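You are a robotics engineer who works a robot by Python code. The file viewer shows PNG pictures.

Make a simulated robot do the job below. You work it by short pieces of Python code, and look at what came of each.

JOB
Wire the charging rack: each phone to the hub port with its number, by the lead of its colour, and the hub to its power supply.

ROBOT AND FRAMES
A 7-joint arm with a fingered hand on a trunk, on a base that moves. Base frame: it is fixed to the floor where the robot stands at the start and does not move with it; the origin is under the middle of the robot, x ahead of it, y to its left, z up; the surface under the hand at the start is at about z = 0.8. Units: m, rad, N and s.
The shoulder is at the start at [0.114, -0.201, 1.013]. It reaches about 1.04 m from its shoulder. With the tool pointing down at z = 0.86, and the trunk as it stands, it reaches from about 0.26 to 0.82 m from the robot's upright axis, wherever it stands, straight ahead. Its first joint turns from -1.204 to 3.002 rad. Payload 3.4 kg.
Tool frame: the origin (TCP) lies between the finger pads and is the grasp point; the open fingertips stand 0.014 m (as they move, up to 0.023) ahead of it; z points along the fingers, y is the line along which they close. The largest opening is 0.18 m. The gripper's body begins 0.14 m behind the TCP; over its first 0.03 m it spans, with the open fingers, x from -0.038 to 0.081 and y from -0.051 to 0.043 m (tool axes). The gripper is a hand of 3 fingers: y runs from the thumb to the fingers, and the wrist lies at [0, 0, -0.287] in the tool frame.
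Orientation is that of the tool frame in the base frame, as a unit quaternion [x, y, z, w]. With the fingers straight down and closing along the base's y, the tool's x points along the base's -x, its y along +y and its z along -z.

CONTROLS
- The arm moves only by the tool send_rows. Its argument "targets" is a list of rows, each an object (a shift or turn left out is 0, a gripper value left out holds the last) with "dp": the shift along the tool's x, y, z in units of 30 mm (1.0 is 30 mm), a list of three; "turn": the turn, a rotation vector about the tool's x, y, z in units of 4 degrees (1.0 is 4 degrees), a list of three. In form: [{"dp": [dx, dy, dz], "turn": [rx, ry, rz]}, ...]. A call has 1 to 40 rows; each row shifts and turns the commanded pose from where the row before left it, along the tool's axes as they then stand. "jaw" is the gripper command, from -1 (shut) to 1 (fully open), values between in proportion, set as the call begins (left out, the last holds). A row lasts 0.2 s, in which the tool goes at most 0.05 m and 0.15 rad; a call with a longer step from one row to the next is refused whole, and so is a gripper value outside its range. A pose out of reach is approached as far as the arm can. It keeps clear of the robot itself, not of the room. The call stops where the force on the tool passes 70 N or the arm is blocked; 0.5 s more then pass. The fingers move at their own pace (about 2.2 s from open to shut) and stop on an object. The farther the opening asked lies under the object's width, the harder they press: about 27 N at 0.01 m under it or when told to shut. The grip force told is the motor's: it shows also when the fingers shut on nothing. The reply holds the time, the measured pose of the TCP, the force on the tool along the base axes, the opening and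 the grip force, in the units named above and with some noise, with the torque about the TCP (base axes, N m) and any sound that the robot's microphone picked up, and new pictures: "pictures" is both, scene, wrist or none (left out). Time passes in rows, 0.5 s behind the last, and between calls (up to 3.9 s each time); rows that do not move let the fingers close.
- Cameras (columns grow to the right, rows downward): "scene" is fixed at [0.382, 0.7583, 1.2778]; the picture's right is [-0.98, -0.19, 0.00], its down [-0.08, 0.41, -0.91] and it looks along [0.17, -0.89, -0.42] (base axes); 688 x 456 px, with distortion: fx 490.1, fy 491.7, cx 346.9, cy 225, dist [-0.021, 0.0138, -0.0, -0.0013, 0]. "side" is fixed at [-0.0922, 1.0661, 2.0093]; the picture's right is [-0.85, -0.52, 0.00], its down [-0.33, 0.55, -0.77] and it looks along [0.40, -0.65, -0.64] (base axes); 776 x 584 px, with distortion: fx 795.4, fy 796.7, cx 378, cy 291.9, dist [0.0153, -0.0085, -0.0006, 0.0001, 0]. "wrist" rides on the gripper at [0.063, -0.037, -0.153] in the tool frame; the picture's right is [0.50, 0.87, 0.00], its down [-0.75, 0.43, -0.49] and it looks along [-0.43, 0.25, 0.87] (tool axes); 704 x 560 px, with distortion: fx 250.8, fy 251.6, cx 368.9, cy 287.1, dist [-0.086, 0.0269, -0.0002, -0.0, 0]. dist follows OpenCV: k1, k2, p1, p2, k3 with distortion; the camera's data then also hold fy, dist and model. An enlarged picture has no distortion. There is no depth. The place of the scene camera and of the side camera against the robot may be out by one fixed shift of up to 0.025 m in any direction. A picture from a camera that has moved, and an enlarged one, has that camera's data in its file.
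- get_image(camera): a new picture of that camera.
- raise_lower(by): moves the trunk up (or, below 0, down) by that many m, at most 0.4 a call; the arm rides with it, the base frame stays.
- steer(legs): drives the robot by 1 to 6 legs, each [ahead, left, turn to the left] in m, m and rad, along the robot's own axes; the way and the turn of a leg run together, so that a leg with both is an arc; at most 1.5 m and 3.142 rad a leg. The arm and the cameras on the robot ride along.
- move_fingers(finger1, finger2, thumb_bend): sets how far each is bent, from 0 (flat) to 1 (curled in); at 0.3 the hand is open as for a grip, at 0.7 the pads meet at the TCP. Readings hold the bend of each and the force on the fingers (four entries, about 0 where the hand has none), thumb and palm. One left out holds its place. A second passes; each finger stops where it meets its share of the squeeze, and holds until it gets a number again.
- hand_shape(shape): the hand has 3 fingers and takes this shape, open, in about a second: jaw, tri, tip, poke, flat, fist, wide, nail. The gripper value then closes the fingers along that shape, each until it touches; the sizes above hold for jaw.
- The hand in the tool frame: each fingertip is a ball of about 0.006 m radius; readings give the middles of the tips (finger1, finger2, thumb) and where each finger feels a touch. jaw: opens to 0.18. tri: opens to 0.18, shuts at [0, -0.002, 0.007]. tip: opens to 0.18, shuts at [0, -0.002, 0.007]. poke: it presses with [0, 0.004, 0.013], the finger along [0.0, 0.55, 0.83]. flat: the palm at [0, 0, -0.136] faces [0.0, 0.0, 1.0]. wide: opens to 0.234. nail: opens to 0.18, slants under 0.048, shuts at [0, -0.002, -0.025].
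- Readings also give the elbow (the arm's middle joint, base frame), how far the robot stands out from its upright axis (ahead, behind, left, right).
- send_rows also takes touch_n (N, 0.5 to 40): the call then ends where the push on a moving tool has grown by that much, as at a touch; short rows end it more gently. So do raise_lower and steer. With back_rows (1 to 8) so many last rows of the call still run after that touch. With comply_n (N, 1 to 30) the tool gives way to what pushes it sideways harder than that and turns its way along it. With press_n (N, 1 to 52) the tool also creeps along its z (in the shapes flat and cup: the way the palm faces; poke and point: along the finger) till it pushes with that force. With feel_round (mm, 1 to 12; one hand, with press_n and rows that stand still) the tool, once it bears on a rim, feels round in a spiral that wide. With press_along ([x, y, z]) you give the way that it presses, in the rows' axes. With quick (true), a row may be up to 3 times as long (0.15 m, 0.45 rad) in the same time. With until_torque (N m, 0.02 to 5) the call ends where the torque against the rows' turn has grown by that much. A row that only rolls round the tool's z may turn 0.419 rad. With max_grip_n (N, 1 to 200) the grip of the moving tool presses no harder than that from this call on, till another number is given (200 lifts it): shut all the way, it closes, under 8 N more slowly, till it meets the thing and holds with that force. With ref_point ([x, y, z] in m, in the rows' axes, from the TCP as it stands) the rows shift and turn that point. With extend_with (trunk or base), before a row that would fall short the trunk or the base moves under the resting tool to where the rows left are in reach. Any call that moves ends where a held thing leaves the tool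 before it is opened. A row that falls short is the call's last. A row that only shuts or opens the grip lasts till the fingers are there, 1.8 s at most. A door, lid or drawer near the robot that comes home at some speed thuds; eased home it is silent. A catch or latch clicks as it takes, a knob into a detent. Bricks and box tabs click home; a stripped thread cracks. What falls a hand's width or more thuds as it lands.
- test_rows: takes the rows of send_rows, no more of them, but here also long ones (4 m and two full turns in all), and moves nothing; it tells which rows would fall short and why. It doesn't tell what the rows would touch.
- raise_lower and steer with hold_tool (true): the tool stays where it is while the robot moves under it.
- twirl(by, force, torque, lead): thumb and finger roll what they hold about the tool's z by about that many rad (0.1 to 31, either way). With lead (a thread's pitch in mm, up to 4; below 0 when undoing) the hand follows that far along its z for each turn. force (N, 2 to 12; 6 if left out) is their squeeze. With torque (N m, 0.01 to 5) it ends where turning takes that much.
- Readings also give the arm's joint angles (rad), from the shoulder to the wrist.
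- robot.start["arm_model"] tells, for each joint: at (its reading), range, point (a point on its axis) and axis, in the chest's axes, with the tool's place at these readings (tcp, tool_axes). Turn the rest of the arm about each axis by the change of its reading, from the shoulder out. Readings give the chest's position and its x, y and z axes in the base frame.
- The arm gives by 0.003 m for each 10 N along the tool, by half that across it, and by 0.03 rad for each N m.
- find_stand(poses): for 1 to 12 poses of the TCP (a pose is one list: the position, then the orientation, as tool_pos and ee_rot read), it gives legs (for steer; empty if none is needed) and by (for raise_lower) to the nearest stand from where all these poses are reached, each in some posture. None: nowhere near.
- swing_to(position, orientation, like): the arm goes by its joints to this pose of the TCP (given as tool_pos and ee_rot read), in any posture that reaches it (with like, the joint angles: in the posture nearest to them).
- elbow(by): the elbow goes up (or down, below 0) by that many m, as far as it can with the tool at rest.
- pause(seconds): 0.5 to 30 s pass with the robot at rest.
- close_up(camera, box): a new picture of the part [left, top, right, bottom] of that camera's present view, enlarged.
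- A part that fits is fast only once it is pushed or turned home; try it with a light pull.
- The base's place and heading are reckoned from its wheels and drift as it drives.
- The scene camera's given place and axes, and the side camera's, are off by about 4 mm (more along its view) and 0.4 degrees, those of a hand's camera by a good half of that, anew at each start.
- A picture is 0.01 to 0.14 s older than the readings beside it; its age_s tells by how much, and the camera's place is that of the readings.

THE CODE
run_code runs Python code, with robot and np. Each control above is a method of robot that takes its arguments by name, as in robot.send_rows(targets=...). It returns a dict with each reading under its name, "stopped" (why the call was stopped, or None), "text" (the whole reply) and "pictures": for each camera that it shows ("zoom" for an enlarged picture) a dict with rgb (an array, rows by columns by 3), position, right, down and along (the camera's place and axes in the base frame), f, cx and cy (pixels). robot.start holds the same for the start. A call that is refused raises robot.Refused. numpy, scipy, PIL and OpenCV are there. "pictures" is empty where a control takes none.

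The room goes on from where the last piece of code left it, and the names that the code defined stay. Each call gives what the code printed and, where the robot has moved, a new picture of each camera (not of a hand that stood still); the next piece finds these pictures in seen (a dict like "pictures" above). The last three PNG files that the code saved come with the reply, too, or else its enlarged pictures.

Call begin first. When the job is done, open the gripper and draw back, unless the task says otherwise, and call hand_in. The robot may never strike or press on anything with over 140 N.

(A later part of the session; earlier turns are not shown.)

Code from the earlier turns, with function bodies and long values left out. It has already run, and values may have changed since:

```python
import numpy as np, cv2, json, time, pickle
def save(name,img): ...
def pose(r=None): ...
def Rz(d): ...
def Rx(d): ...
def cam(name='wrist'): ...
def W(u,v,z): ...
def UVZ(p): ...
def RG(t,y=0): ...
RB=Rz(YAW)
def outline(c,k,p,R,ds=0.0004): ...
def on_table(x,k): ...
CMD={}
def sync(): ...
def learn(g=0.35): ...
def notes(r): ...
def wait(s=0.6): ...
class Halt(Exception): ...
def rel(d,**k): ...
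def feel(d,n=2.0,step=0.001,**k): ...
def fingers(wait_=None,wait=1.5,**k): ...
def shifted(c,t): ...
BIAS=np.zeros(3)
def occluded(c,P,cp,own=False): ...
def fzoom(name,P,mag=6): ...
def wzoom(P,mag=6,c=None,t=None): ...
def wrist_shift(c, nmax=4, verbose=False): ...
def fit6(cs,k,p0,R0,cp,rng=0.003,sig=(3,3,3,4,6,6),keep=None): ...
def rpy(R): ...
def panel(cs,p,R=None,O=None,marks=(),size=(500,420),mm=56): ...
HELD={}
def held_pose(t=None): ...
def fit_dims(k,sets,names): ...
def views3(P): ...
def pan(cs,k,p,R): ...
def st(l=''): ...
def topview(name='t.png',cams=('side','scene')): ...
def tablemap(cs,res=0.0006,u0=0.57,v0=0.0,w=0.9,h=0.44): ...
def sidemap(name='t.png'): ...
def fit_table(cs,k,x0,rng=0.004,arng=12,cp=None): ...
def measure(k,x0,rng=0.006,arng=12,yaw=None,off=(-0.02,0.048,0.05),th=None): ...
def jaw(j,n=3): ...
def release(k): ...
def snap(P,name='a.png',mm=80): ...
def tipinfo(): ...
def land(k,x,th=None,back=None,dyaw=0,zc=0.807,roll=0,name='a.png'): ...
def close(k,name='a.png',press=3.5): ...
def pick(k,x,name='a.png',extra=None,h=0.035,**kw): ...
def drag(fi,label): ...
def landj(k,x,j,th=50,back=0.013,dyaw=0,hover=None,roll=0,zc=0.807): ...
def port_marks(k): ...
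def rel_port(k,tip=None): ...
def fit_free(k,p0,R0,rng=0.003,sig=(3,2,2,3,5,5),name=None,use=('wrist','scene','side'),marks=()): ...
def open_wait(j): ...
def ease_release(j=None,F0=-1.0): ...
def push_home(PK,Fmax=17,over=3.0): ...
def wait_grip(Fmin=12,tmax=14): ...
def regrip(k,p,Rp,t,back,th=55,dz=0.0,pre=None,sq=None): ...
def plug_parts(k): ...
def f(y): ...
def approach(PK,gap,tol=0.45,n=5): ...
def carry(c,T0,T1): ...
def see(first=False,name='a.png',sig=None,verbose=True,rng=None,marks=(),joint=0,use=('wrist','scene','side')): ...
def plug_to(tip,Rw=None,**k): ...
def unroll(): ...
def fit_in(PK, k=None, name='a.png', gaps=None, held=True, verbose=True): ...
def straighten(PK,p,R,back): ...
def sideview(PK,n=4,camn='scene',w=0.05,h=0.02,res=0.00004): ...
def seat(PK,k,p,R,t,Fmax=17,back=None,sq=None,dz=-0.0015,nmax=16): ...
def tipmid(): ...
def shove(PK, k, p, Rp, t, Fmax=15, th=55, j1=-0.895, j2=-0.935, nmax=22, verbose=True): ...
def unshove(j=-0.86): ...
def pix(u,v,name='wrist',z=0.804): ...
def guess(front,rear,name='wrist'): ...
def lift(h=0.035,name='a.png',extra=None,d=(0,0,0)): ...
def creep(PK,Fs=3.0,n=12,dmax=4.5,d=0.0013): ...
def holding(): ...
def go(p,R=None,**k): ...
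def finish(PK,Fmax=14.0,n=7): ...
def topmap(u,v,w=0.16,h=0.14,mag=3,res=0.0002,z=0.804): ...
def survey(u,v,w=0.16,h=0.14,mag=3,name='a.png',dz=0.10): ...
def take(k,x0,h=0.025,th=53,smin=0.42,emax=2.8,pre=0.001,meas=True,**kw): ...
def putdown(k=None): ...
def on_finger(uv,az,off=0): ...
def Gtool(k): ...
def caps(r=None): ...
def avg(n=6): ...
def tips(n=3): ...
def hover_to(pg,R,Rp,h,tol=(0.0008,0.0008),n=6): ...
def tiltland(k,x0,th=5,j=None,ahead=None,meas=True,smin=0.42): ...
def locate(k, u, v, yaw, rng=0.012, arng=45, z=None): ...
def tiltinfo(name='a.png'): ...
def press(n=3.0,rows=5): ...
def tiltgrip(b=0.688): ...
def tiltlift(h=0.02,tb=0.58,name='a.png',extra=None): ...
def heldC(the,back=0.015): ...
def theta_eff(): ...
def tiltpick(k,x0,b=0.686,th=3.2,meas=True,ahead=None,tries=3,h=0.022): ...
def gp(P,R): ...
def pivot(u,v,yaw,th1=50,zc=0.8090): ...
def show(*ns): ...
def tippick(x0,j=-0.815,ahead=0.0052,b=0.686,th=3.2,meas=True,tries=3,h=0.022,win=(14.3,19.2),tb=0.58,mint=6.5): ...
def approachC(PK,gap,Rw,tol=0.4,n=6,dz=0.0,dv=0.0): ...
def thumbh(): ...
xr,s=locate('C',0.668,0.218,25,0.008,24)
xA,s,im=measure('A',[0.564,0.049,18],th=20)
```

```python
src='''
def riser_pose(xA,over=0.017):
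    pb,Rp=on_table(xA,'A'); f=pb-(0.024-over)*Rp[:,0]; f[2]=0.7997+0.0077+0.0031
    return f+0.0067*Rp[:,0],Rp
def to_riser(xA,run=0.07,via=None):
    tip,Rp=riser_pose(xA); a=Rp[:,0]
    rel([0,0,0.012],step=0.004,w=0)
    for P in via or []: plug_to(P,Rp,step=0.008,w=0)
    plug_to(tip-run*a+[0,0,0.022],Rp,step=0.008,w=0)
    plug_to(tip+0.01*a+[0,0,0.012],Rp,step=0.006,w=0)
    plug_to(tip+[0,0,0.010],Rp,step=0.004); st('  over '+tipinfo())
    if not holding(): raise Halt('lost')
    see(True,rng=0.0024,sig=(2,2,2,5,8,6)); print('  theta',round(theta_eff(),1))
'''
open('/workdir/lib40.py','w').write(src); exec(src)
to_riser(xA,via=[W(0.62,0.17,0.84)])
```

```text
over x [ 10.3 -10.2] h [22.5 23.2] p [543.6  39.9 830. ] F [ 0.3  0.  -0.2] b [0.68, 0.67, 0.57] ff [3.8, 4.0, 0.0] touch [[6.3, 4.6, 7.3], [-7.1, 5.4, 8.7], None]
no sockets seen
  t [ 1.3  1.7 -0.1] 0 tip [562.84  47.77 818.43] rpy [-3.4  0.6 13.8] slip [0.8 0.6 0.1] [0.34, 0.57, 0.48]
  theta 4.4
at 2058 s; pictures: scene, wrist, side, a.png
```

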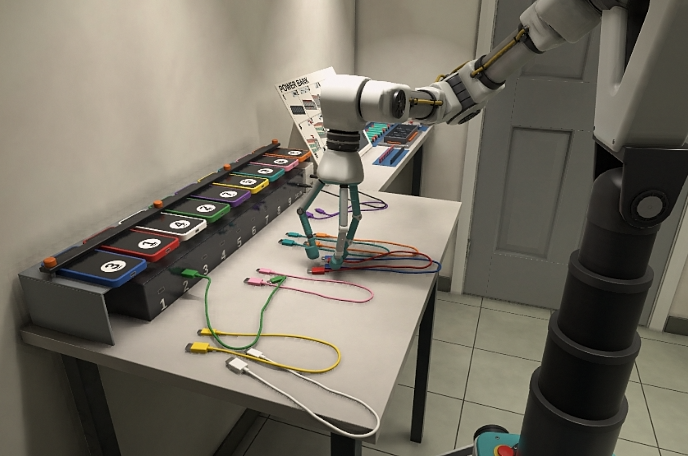

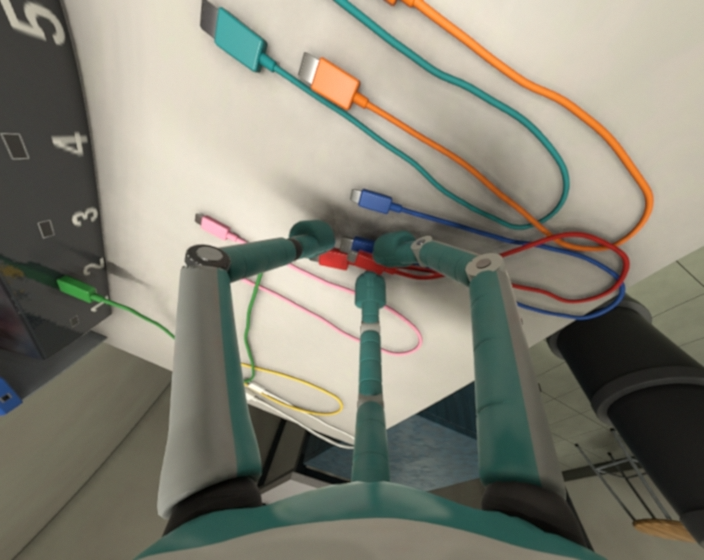

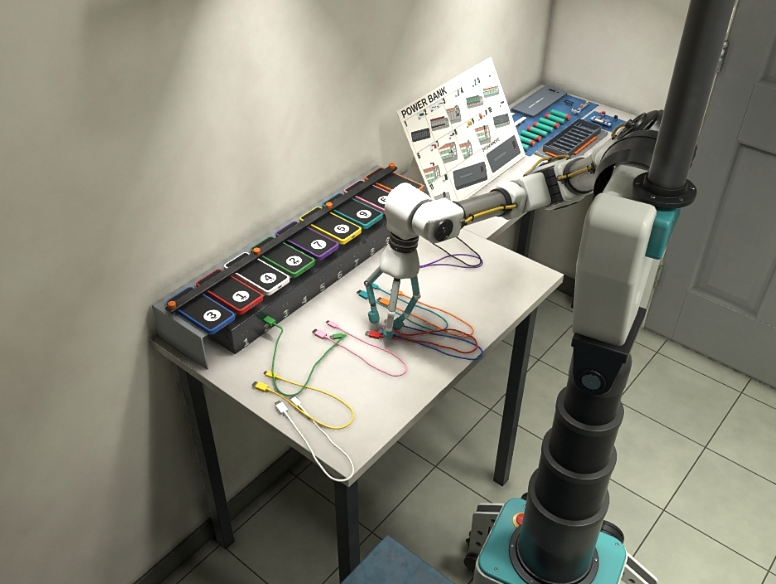

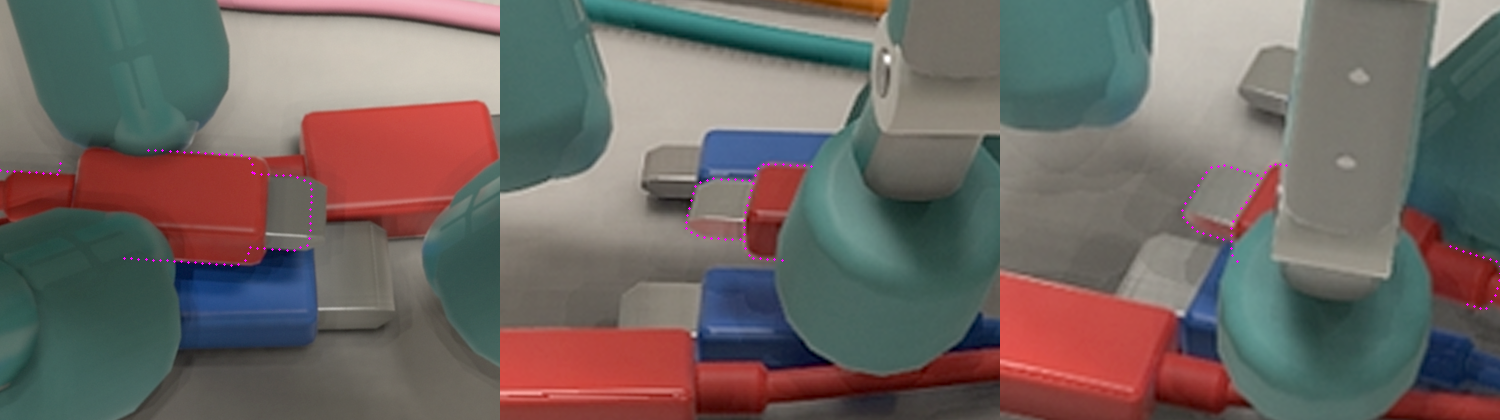

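```python
HELD['t']=BIAS.copy()
p,R,tip=see(True,rng=0.0024,sig=(2,2,2,5,8,6))
z=HELD['cs'][0]; xA2,s=fit_table([z],'A',xA,0.003,3); print(np.round(xA2*[1000,1000,1],1),s)
tipT,Rp=riser_pose(xA); print('err',np.round(Rp.T@(tip-tipT)*1000,1))
pa,Ra=on_table(xA2,'A')
save('a.png',np.vstack([HELD['img'],panel(HELD['cs'],pa-0.01*Ra[:,0],Ra,[(outline(c,'A',pa,Ra)[0]+[0.01,0,0],) for c in HELD['cs']])]))
```

```text
no sockets seen
  t [0. 0. 0.] 0 tip [563.18  46.86 817.9 ] rpy [-5.4  0.3 13.7] slip [ 1.7  0.5 -0.6] [0.55, 0.56, 0.49]
[562.4  50.3  11.7] 0.23738769073437202
err [ 0.5 -1.   7.4]
at 2058 s; pictures: a.png
```

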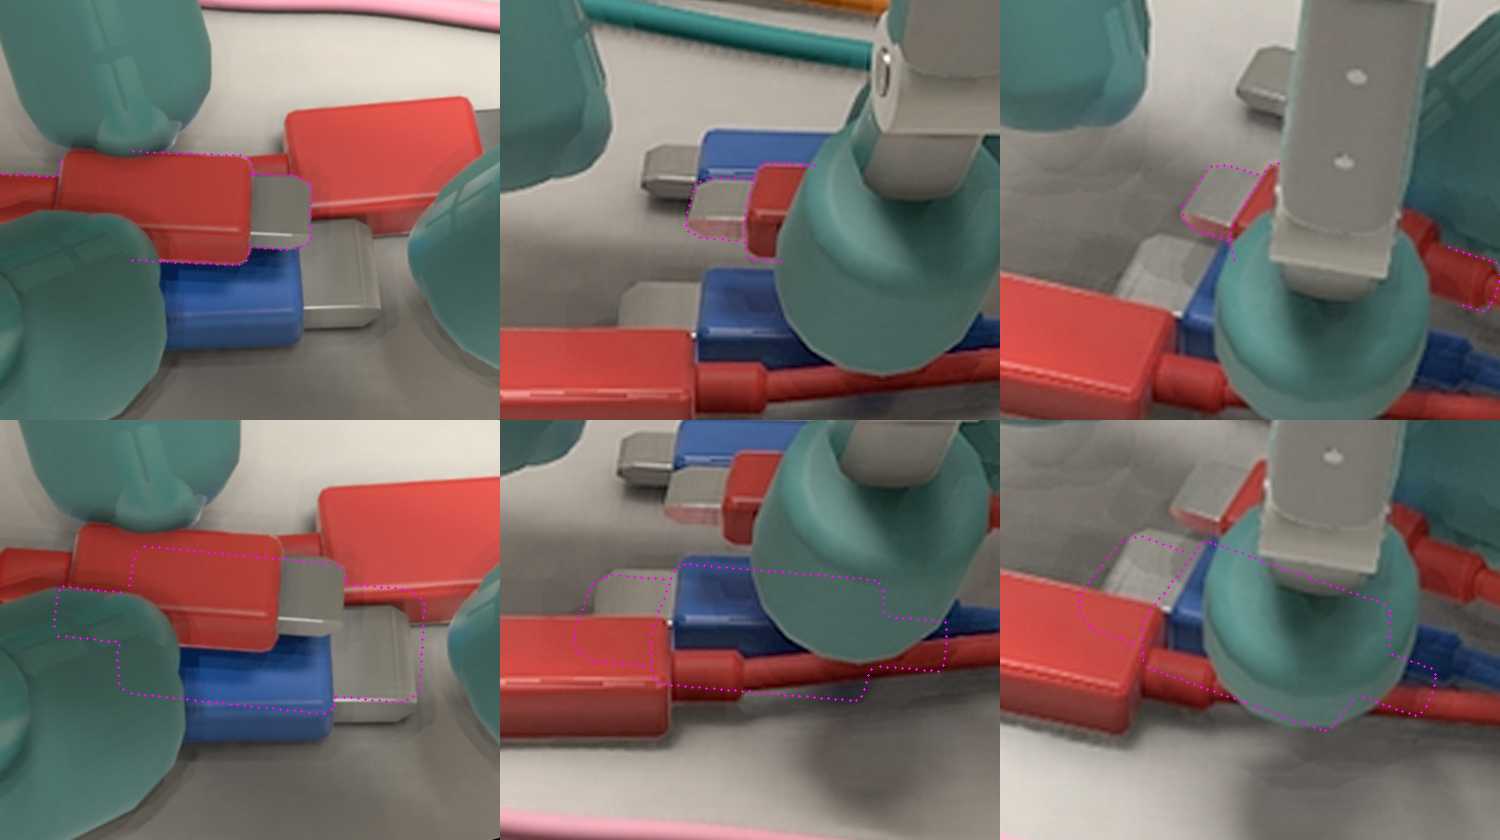

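```python
src='''
def capsC(p,R):
    return caps()+[(p+R@[0.003,s*0.003,0],p+R@[-0.019,s*0.003,0],0.0038) for s in (-1,1)]+[(p-0.02*R[:,0],p-0.05*R[:,0],0.003)]
def refit_riser(xA,rng=0.005,arng=12,name='a.png'):
    p,R=held_pose(HELD['t']); cs=HELD['cs']
    x,s=fit_table(cs,'A',xA,rng,arng,cp=capsC(p,R)); print('  riser',np.round(x*[1000,1000,1],1),round(s,2))
    pa,Ra=on_table(x,'A')
    if name: save(name,np.vstack([HELD['img'],panel(cs,pa-0.01*Ra[:,0],Ra,[(outline(c,'A',pa,Ra)[0]+[0.01,0,0],) for c in cs])]))
    return x,s
'''
open('/workdir/lib40.py','a').write(src); exec(src)
xA2,s=refit_riser(xA,0.006,15)
```

```text
riser [561.8  47.5  18.1] 0.44
at 2058 s; pictures: a.png
```

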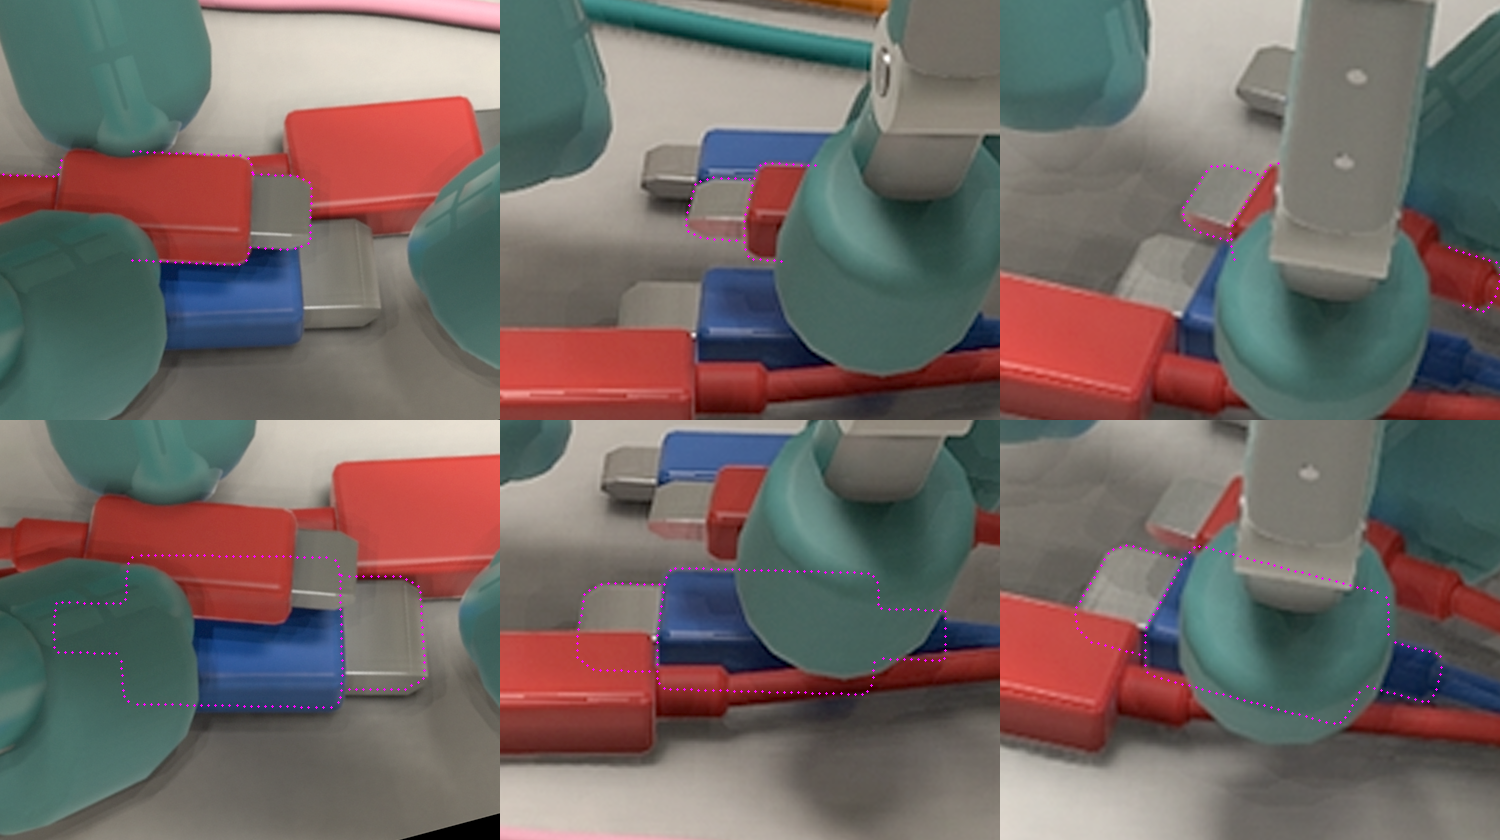

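```python
src='''
def set_on(xA,over=0.017):
    tip,Rp=riser_pose(xA,over)
    for i in range(5):
        plug_to(tip+[0,0,0.005+0.001*(i%2)],Rp,step=0.003); p,R=held_pose(HELD['t']); e=Rp.T@(p+0.0067*R[:,0]-tip)*1000
        if abs(e[1])<0.6 and abs(e[0])<1.2: break
    s=feel([0,0,-(e[2]+1.5)/1000],0.8); p,R=held_pose(HELD['t']); e=Rp.T@(p+0.0067*R[:,0]-tip)*1000
    print('  set',np.round(e,1),s); st('  down '+tipinfo())
    HELD.clear(); fingers(finger1=0.655,finger2=0.655,wait=0.6); st('  open '+tipinfo()); sync()
    rel([0,0,0.012],step=0.003,w=0,soft=True,lrn=False); rel([0,0,0.03],step=0.008,w=0,soft=True)
    return p,R
def look_on(p,R,yaw,th=53,name='a.png',rng=0.003):
    Rt=RG(th,yaw); jaw(-0.80)
    go(p-BIAS+RB@Rz(yaw)@np.array([-0.03,0.045,0.05])-Rt@Gtool('C'),Rt,w=0.8)
    c=cam(); t,n=wrist_shift(c); ctr=p-0.01*R[:,0]
    cs=[wzoom(ctr,6,c,t),fzoom('scene',ctr),fzoom('side',ctr)]
    p,R,q,O=fit6(cs,'C',p,R,caps(),rng=rng,sig=(3,3,2,4,8,8)); img=panel(cs,p,R,O,mm=70)
    print('  on riser',np.round(UVZ(p)*1000,1),rpy(R),[x[1] for x in q],'t',np.round(UVZ(t)*1000,1),n)
    if name: save(name,img)
    return p,R,t,img
'''
open('/workdir/lib40.py','a').write(src); exec(src)
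p,R=set_on(xA2)
p,R,t,img=look_on(p,R,xA2[2])
```

```text
set [-0.   0.3  1.2] stopped in row 7: the force on the tool changed by as much as was asked; the commanded pose now lies on the row's line, as far along as the tool got
  down x [15.8 -5.3] h [12.5 16.5] p [542.7  38.  823.4] F [ 0.5 -0.3  2.2] b [0.65, 0.7, 0.57] ff [2.7, 2.6, 0.0] touch [[12.1, 5.9, 7.4], [-0.3, 3.6, 8.1], None]
  open x [ 15.7 -16.2] h [12.1 20.3] p [543.1  38.  823.5] F [-0.1  0.3 -0.6] b [0.65, 0.65, 0.57] ff [0.0, 0.1, 0.1] touch []
  on riser [554.4  47.2 811.4] [ 0.9 -5.8 26.5] [0.66, 0.67, 0.71] t [ 0.5 -0.   2.5] 1
at 2073 s; pictures: scene, wrist, side, a.png
```

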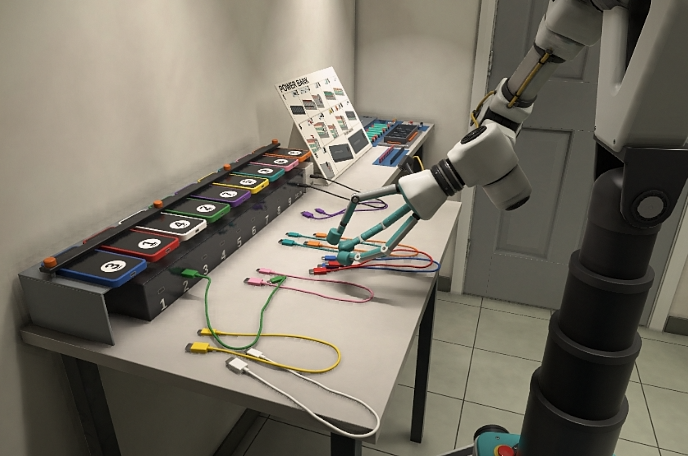

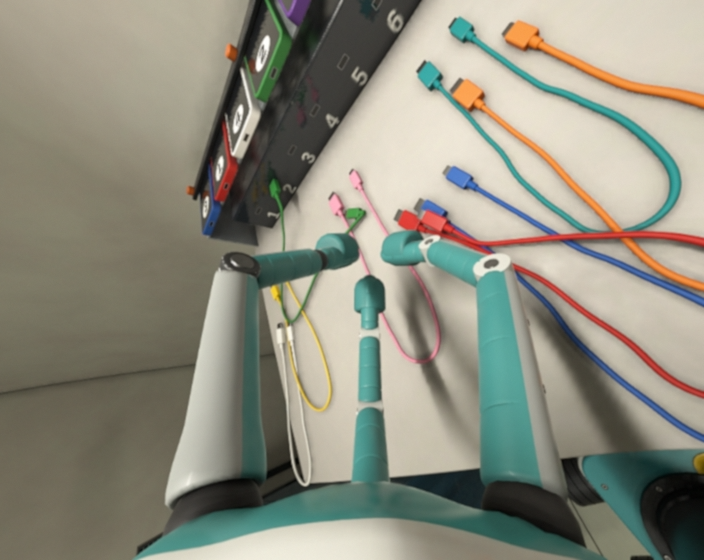

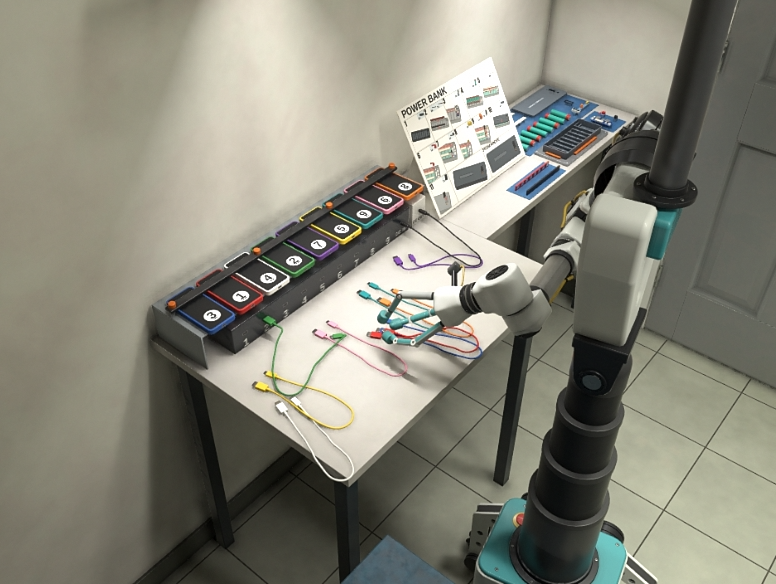

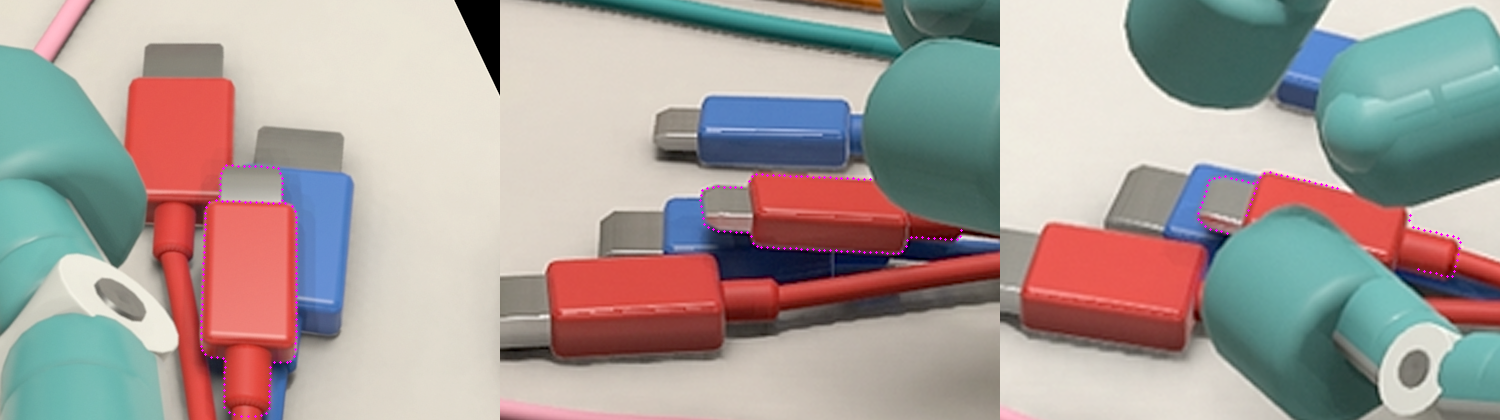

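```python
src='''
def take_on(p,R,t,th=56,back=0.0175,dz=0.0008,j=-0.80,sq=-0.895,h=0.025,extra=None):
    k='C'; yaw=rpy(R)[2]; Rt=RG(th,yaw); Gw=p-back*R[:,0]+[0,0,dz]; Gw[2]=max(Gw[2],0.8075)
    t=np.array([t[0],t[1],np.clip(t[2],-0.001,0.001)])*0.5; pg=Gw-t-Rt@Gtool(k); Rp=RB@Rz(yaw)
    HELD.clear(); HELD.update(k=k,Gw=Gw,back=back,Rp0=Rt.T@R,pg=pg,Rp=Rp)
    jaw(j); go(pg+[0,0,0.035],Rt,step=0.01,w=0); hover_to(pg,Rt,Rp,0.011,(0.0013,0.0007))
    s=go(pg,Rt,step=0.001,touch_n=1.2); e=Rp.T@(pose()[0]-pg)*1000; print('  landed',np.round(e,1),tipinfo(),s); st('  touch')
    if e[2]>1.8: snap(Gw); raise Halt('landed high')
    jaw(sq,4); st('  sq '+tipinfo())
    try: return lift(h,extra=extra)
    except Halt: snap(Gw); raise
'''
open('/workdir/lib40.py','a').write(src); exec(src)
take_on(p,R,t); print(theta_eff()); st(tipinfo())
```

```text
landed [-0.7 -0.5  0.1] x [ 12.9 -13.3] h [8.7 9.4] None
  touch p [536.   37.6 819.1] F [ 0.2 -0.1  0.5] b [0.66, 0.66, 0.66] ff [0.1, 0.0, 0.0] touch []
!! stopped in row 3: the held thing left the tool; the commanded pose is now the measured one
  sq x [10.1 -9. ] h [10.6 11.1] p [536.1  37.6 819. ] F [-0.3  0.   0.3] b [0.68, 0.68, 0.68] ff [0.1, 0.0, 0.0] touch []
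  lifted p [536.   37.6 840.8] F [-0.   0.2 -0.1] b [0.68, 0.68, 0.68] ff [0.1, 0.0, 0.0] touch []
Traceback (most recent call last):
  File "code181", line 14, in <module>
    take_on(p,R,t); print(theta_eff()); st(tipinfo())
    ~~~~~~~^^^^^^^
Halt: lost
at 2089 s; pictures: scene, wrist, side, a.png
```

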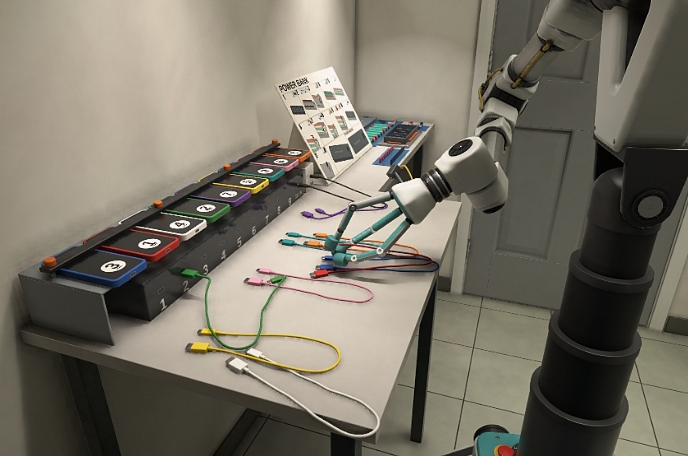

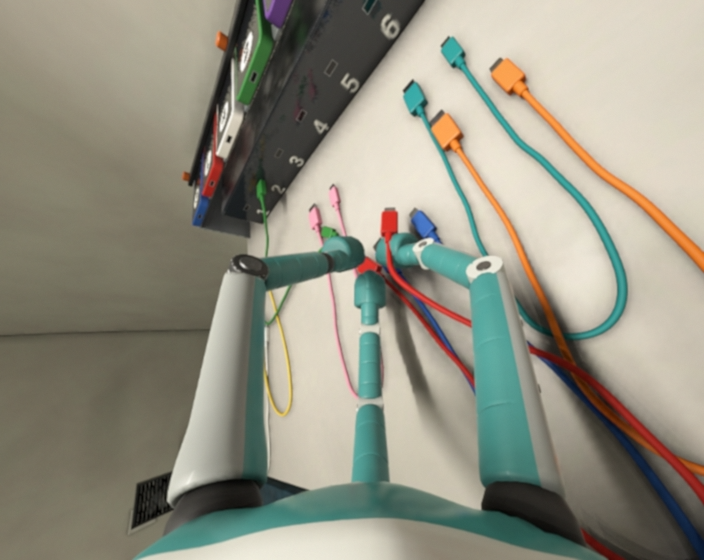

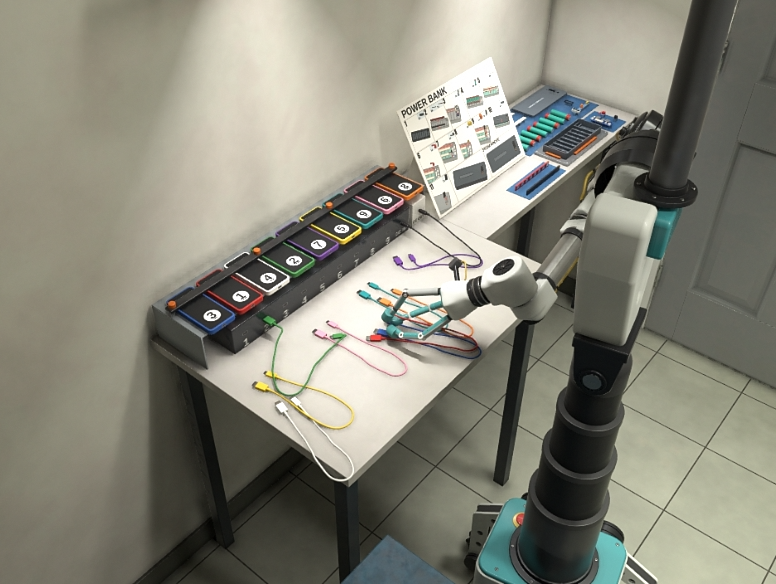

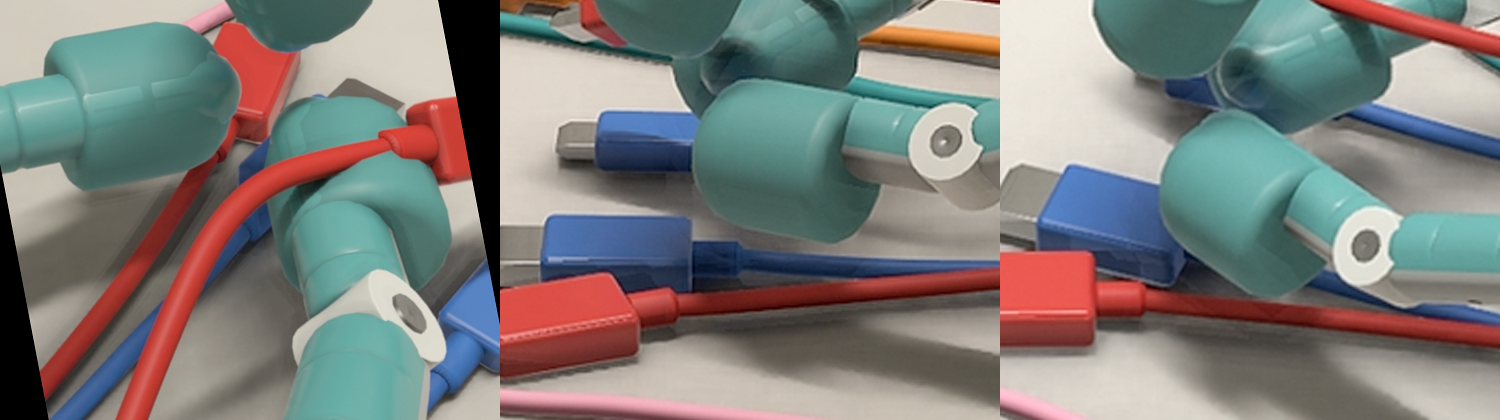

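```python
HELD.clear(); sync()
rel(W(0.045,0.012,0.0),step=0.004,w=0.5); st()
snap(tipmid(),mm=130)
```

```text
p [581.1  48.3 841.6] F [-0.3 -0.2  0.2] b [0.68, 0.68, 0.68] ff [0.0, 0.1, 0.1] touch []
at 2092 s; pictures: scene, wrist, side, a.png
```

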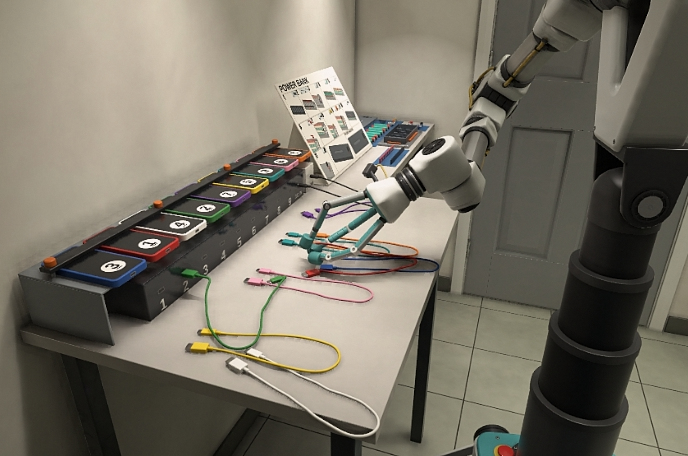

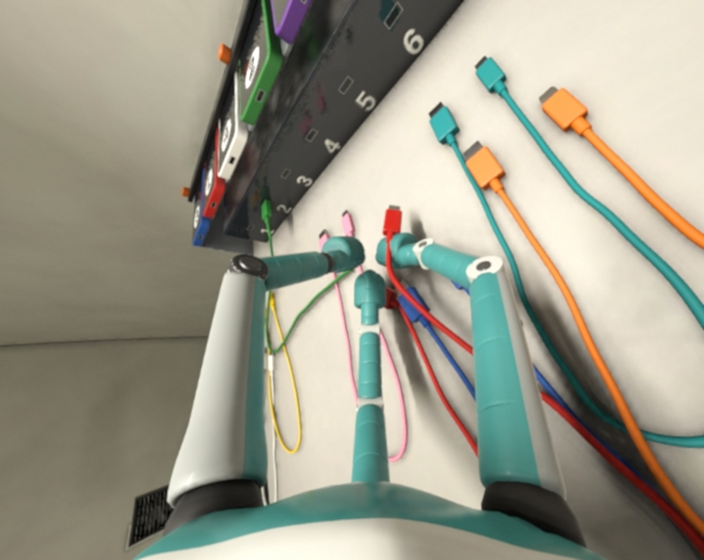

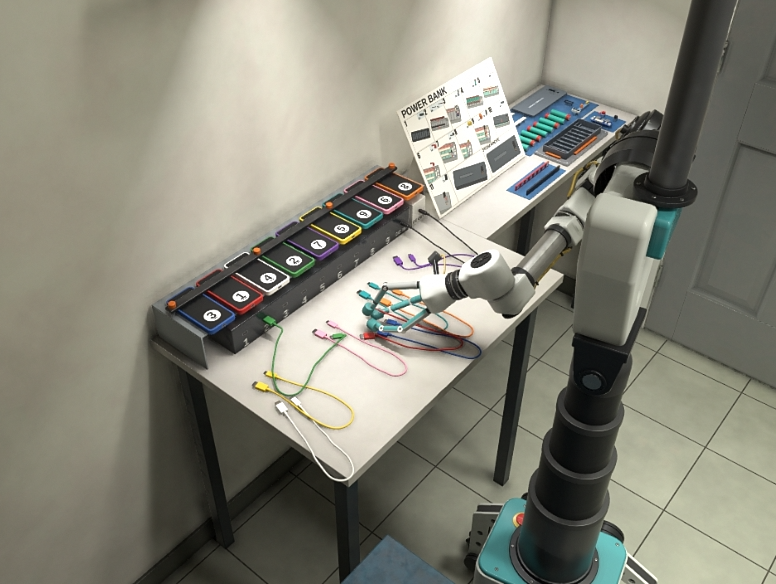

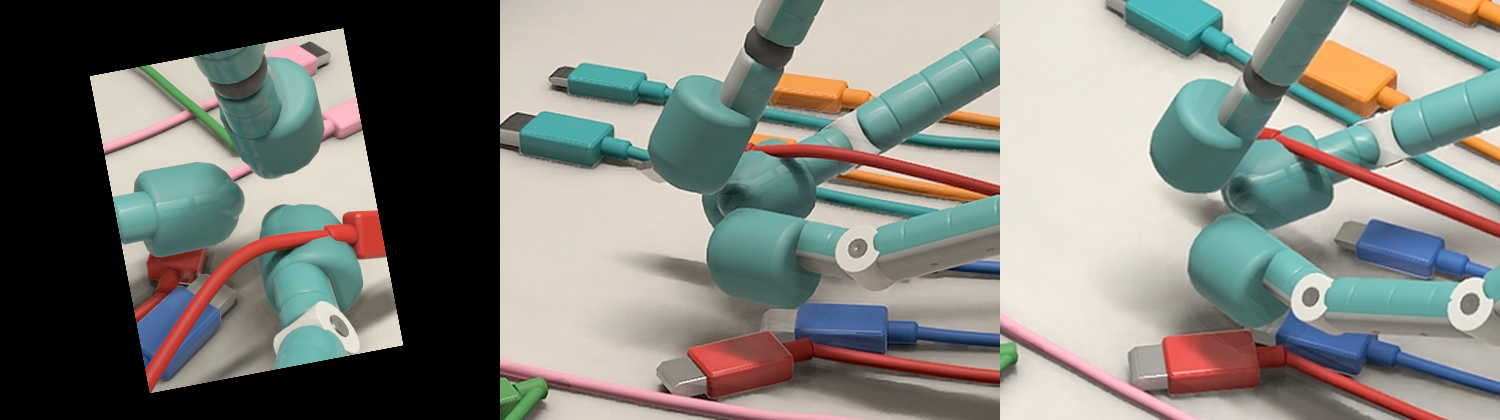

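```python
go(CMD['p']+W(0.065,0.0,-0.004),RG(50,5),step=0.005,w=0)
go(CMD['p']+W(0,0,-0.010),RB@Rx(18)@RB.T@RG(50,5),step=0.004,w=0.5,touch_n=2); st(tipinfo())
rel(W(-0.045,0.012,0.002),step=0.012,w=0.6); st(tipinfo())
snap(tipmid()+W(0.02,-0.02,0),mm=130)
```

```text
x [ 10.1 -10.5] h [17.3 24.9] p [646.2  49.8 828.6] F [ 0.  -0.2  0. ] b [0.68, 0.68, 0.68] ff [0.1, 0.0, 0.0] touch []
x [ 10.1 -10.5] h [19.3 26.9] p [602.5  60.8 830.6] F [-0.2 -0.3  0.2] b [0.68, 0.68, 0.68] ff [0.0, 0.1, 0.1] touch []
at 2099 s; pictures: scene, wrist, side, a.png
```

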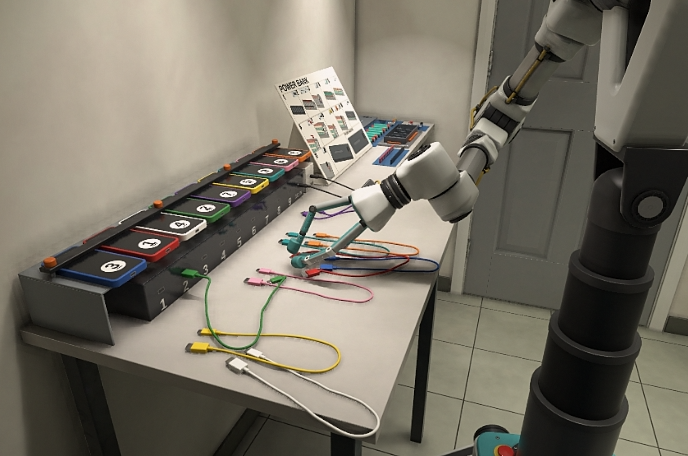

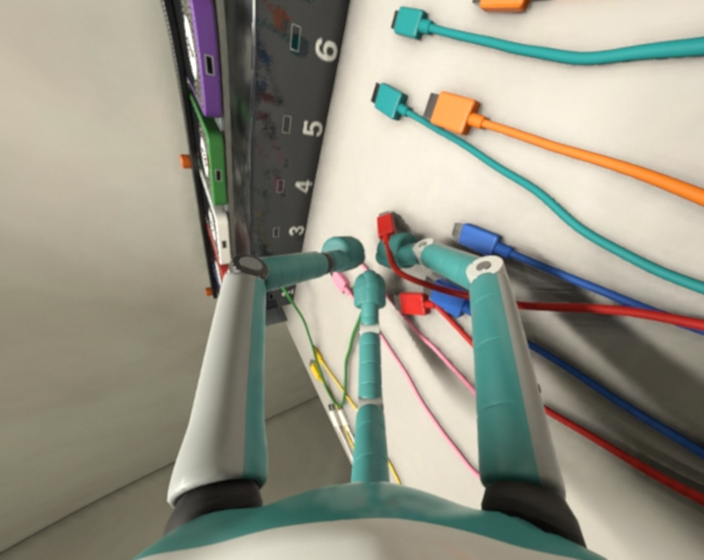

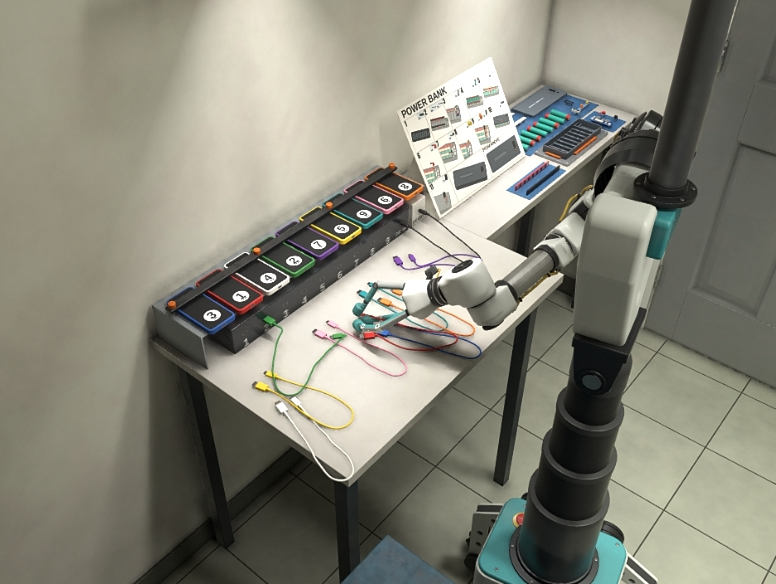

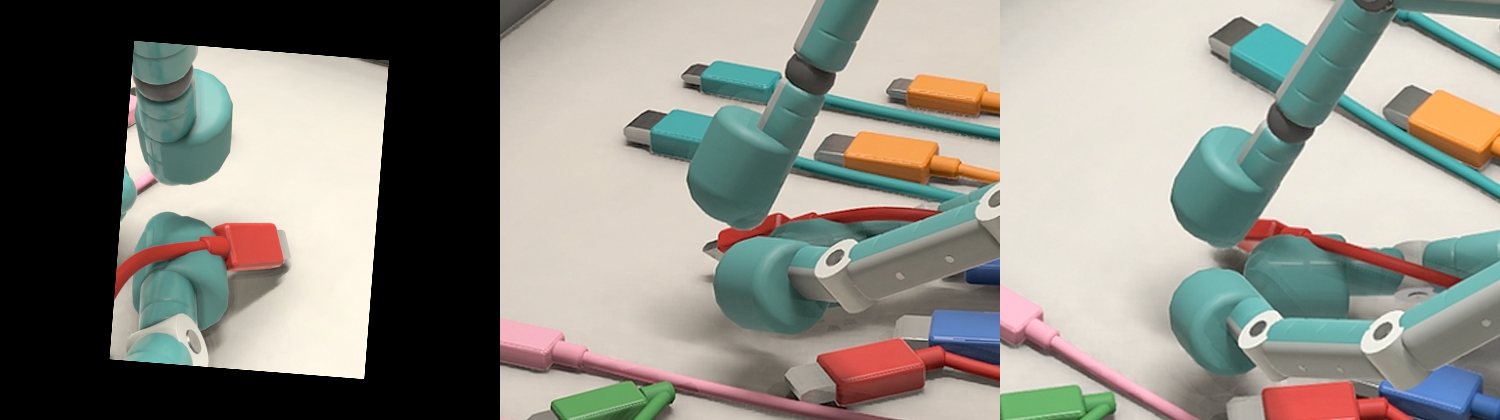

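```python
go(W(0.655,0.05,0.830),RG(45,5),step=0.005,w=0)
go(W(0.655,0.05,0.826),RG(0,5),step=0.005,astep=0.06,w=0.6); st(tipinfo())
snap(tipmid()+W(0.0,-0.01,0),mm=130)
```

```text
x [ 10.1 -10.5] h [19.6 20.2] p [655.1  51.6 826.5] F [ 0.1  0.1 -0.2] b [0.68, 0.68, 0.68] ff [0.1, 0.0, 0.2] touch []
at 2106 s; pictures: scene, wrist, side, a.png
```

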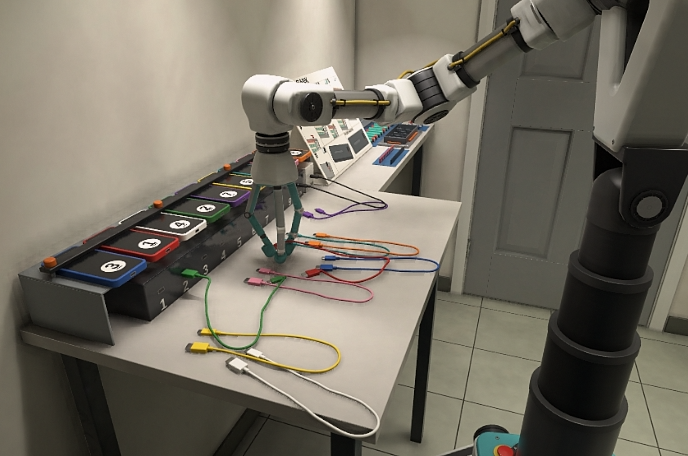

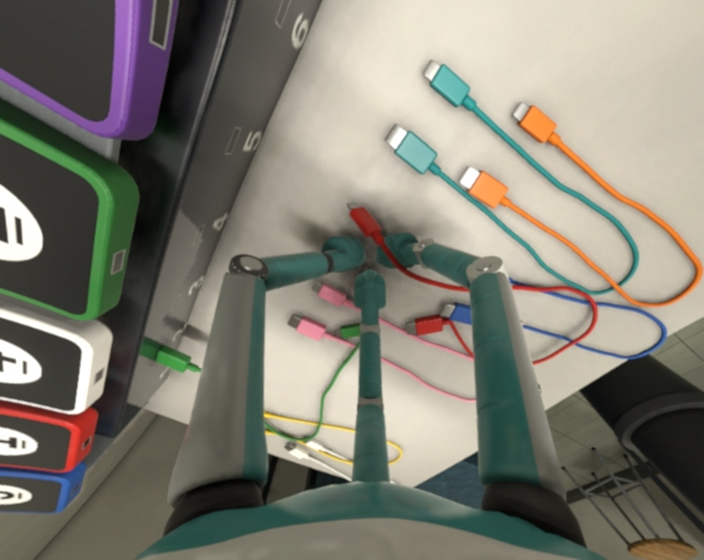

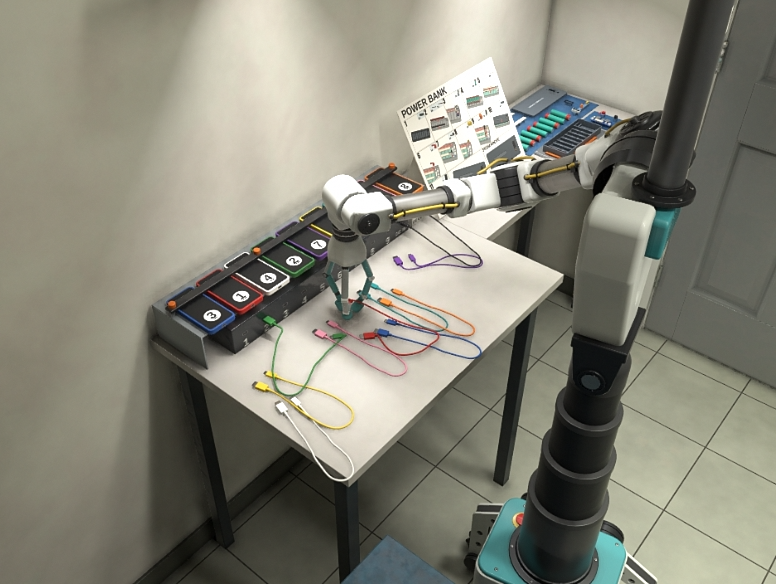

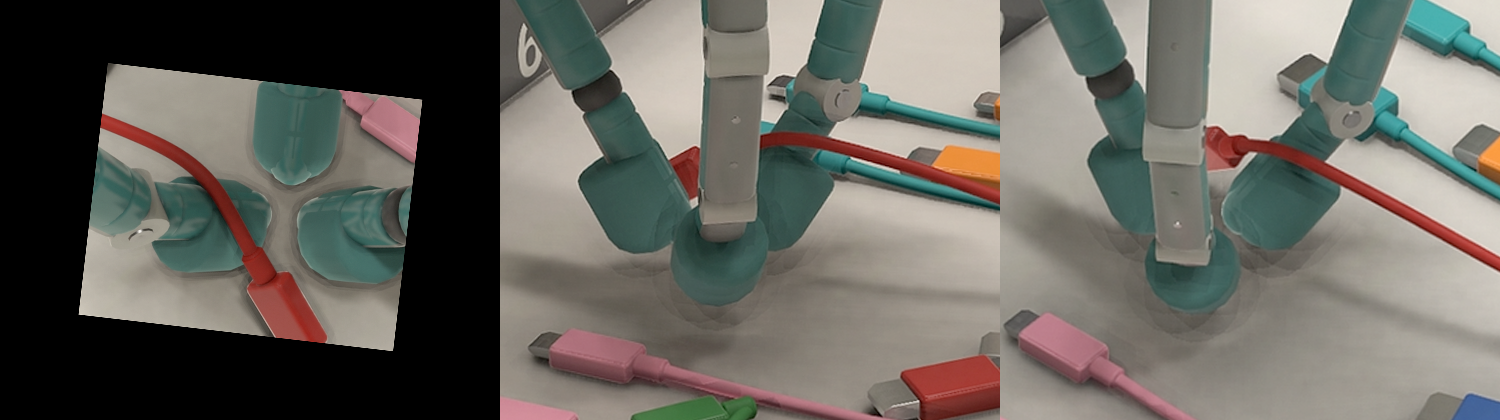

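```python
jaw(-0.45,5)
go(W(0.655,0.06,0.838),RB@Rx(-25)@RB.T@RG(0,5),step=0.005,astep=0.06,w=0.6,touch_n=2); st(tipinfo())
snap(tipmid()+W(0.0,-0.01,0),mm=130)
```

```text
x [ 26.  -26.6] h [45.  22.3] p [655.2  61.1 839.2] F [-0.2  0.5 -0.2] b [0.59, 0.59, 0.59] ff [0.0, 0.1, 0.1] touch []
at 2111 s; pictures: scene, wrist, side, a.png
```

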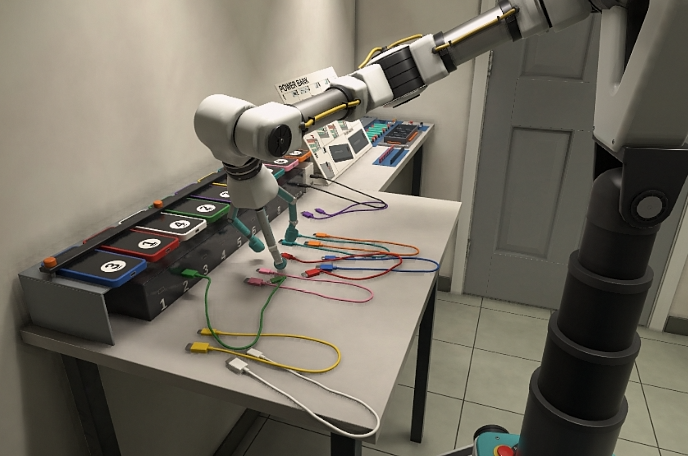

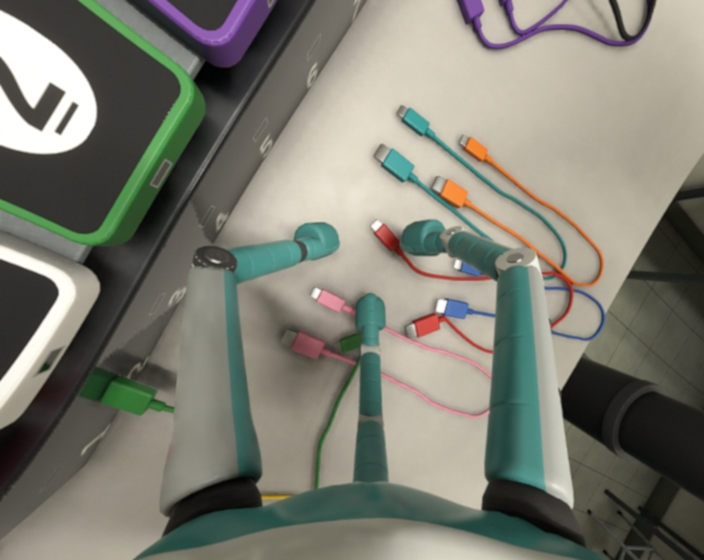

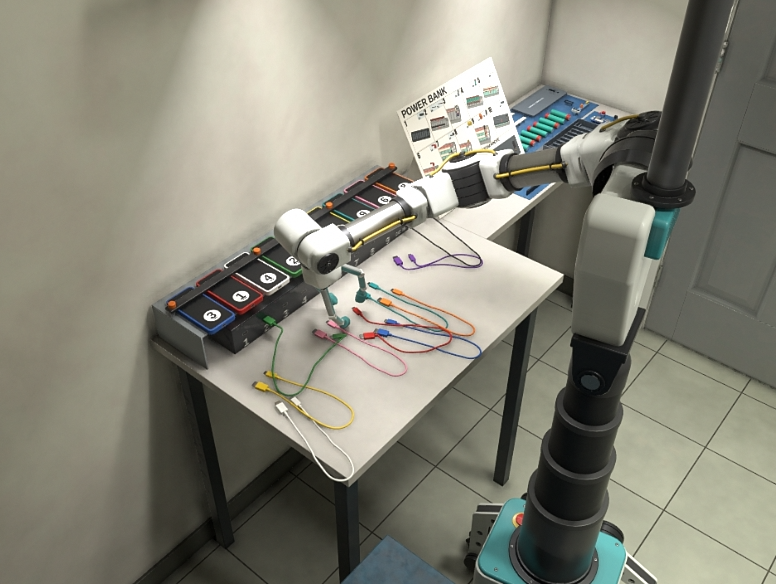

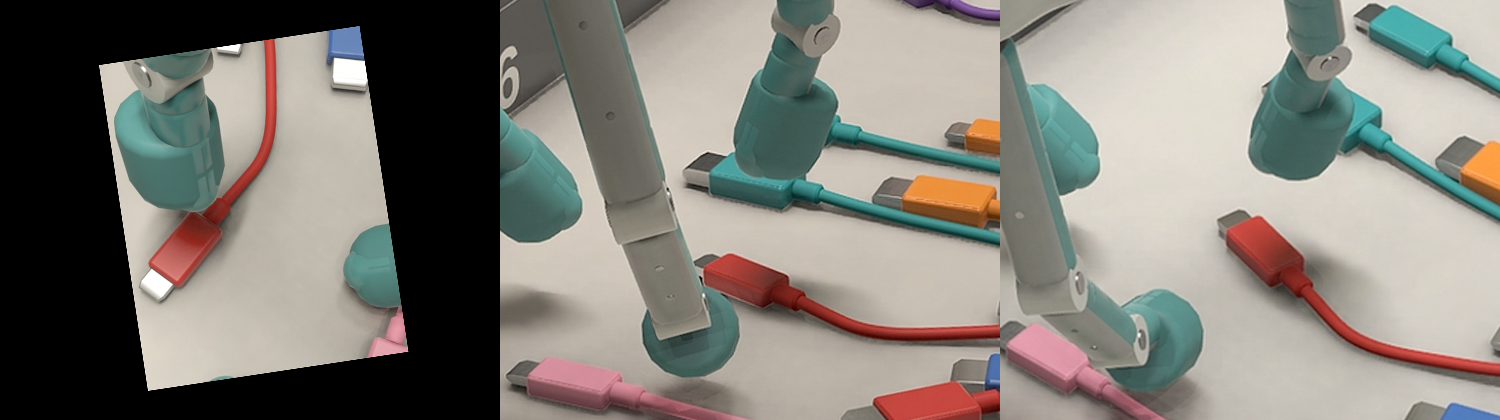

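```python
go(W(0.65,0.08,0.88),RG(10,5),w=0); jaw(-0.7,3)
survey(0.61,0.05,0.22,0.2,2.2);
```

```text
at 2117 s; pictures: scene, wrist, side, a.png
```

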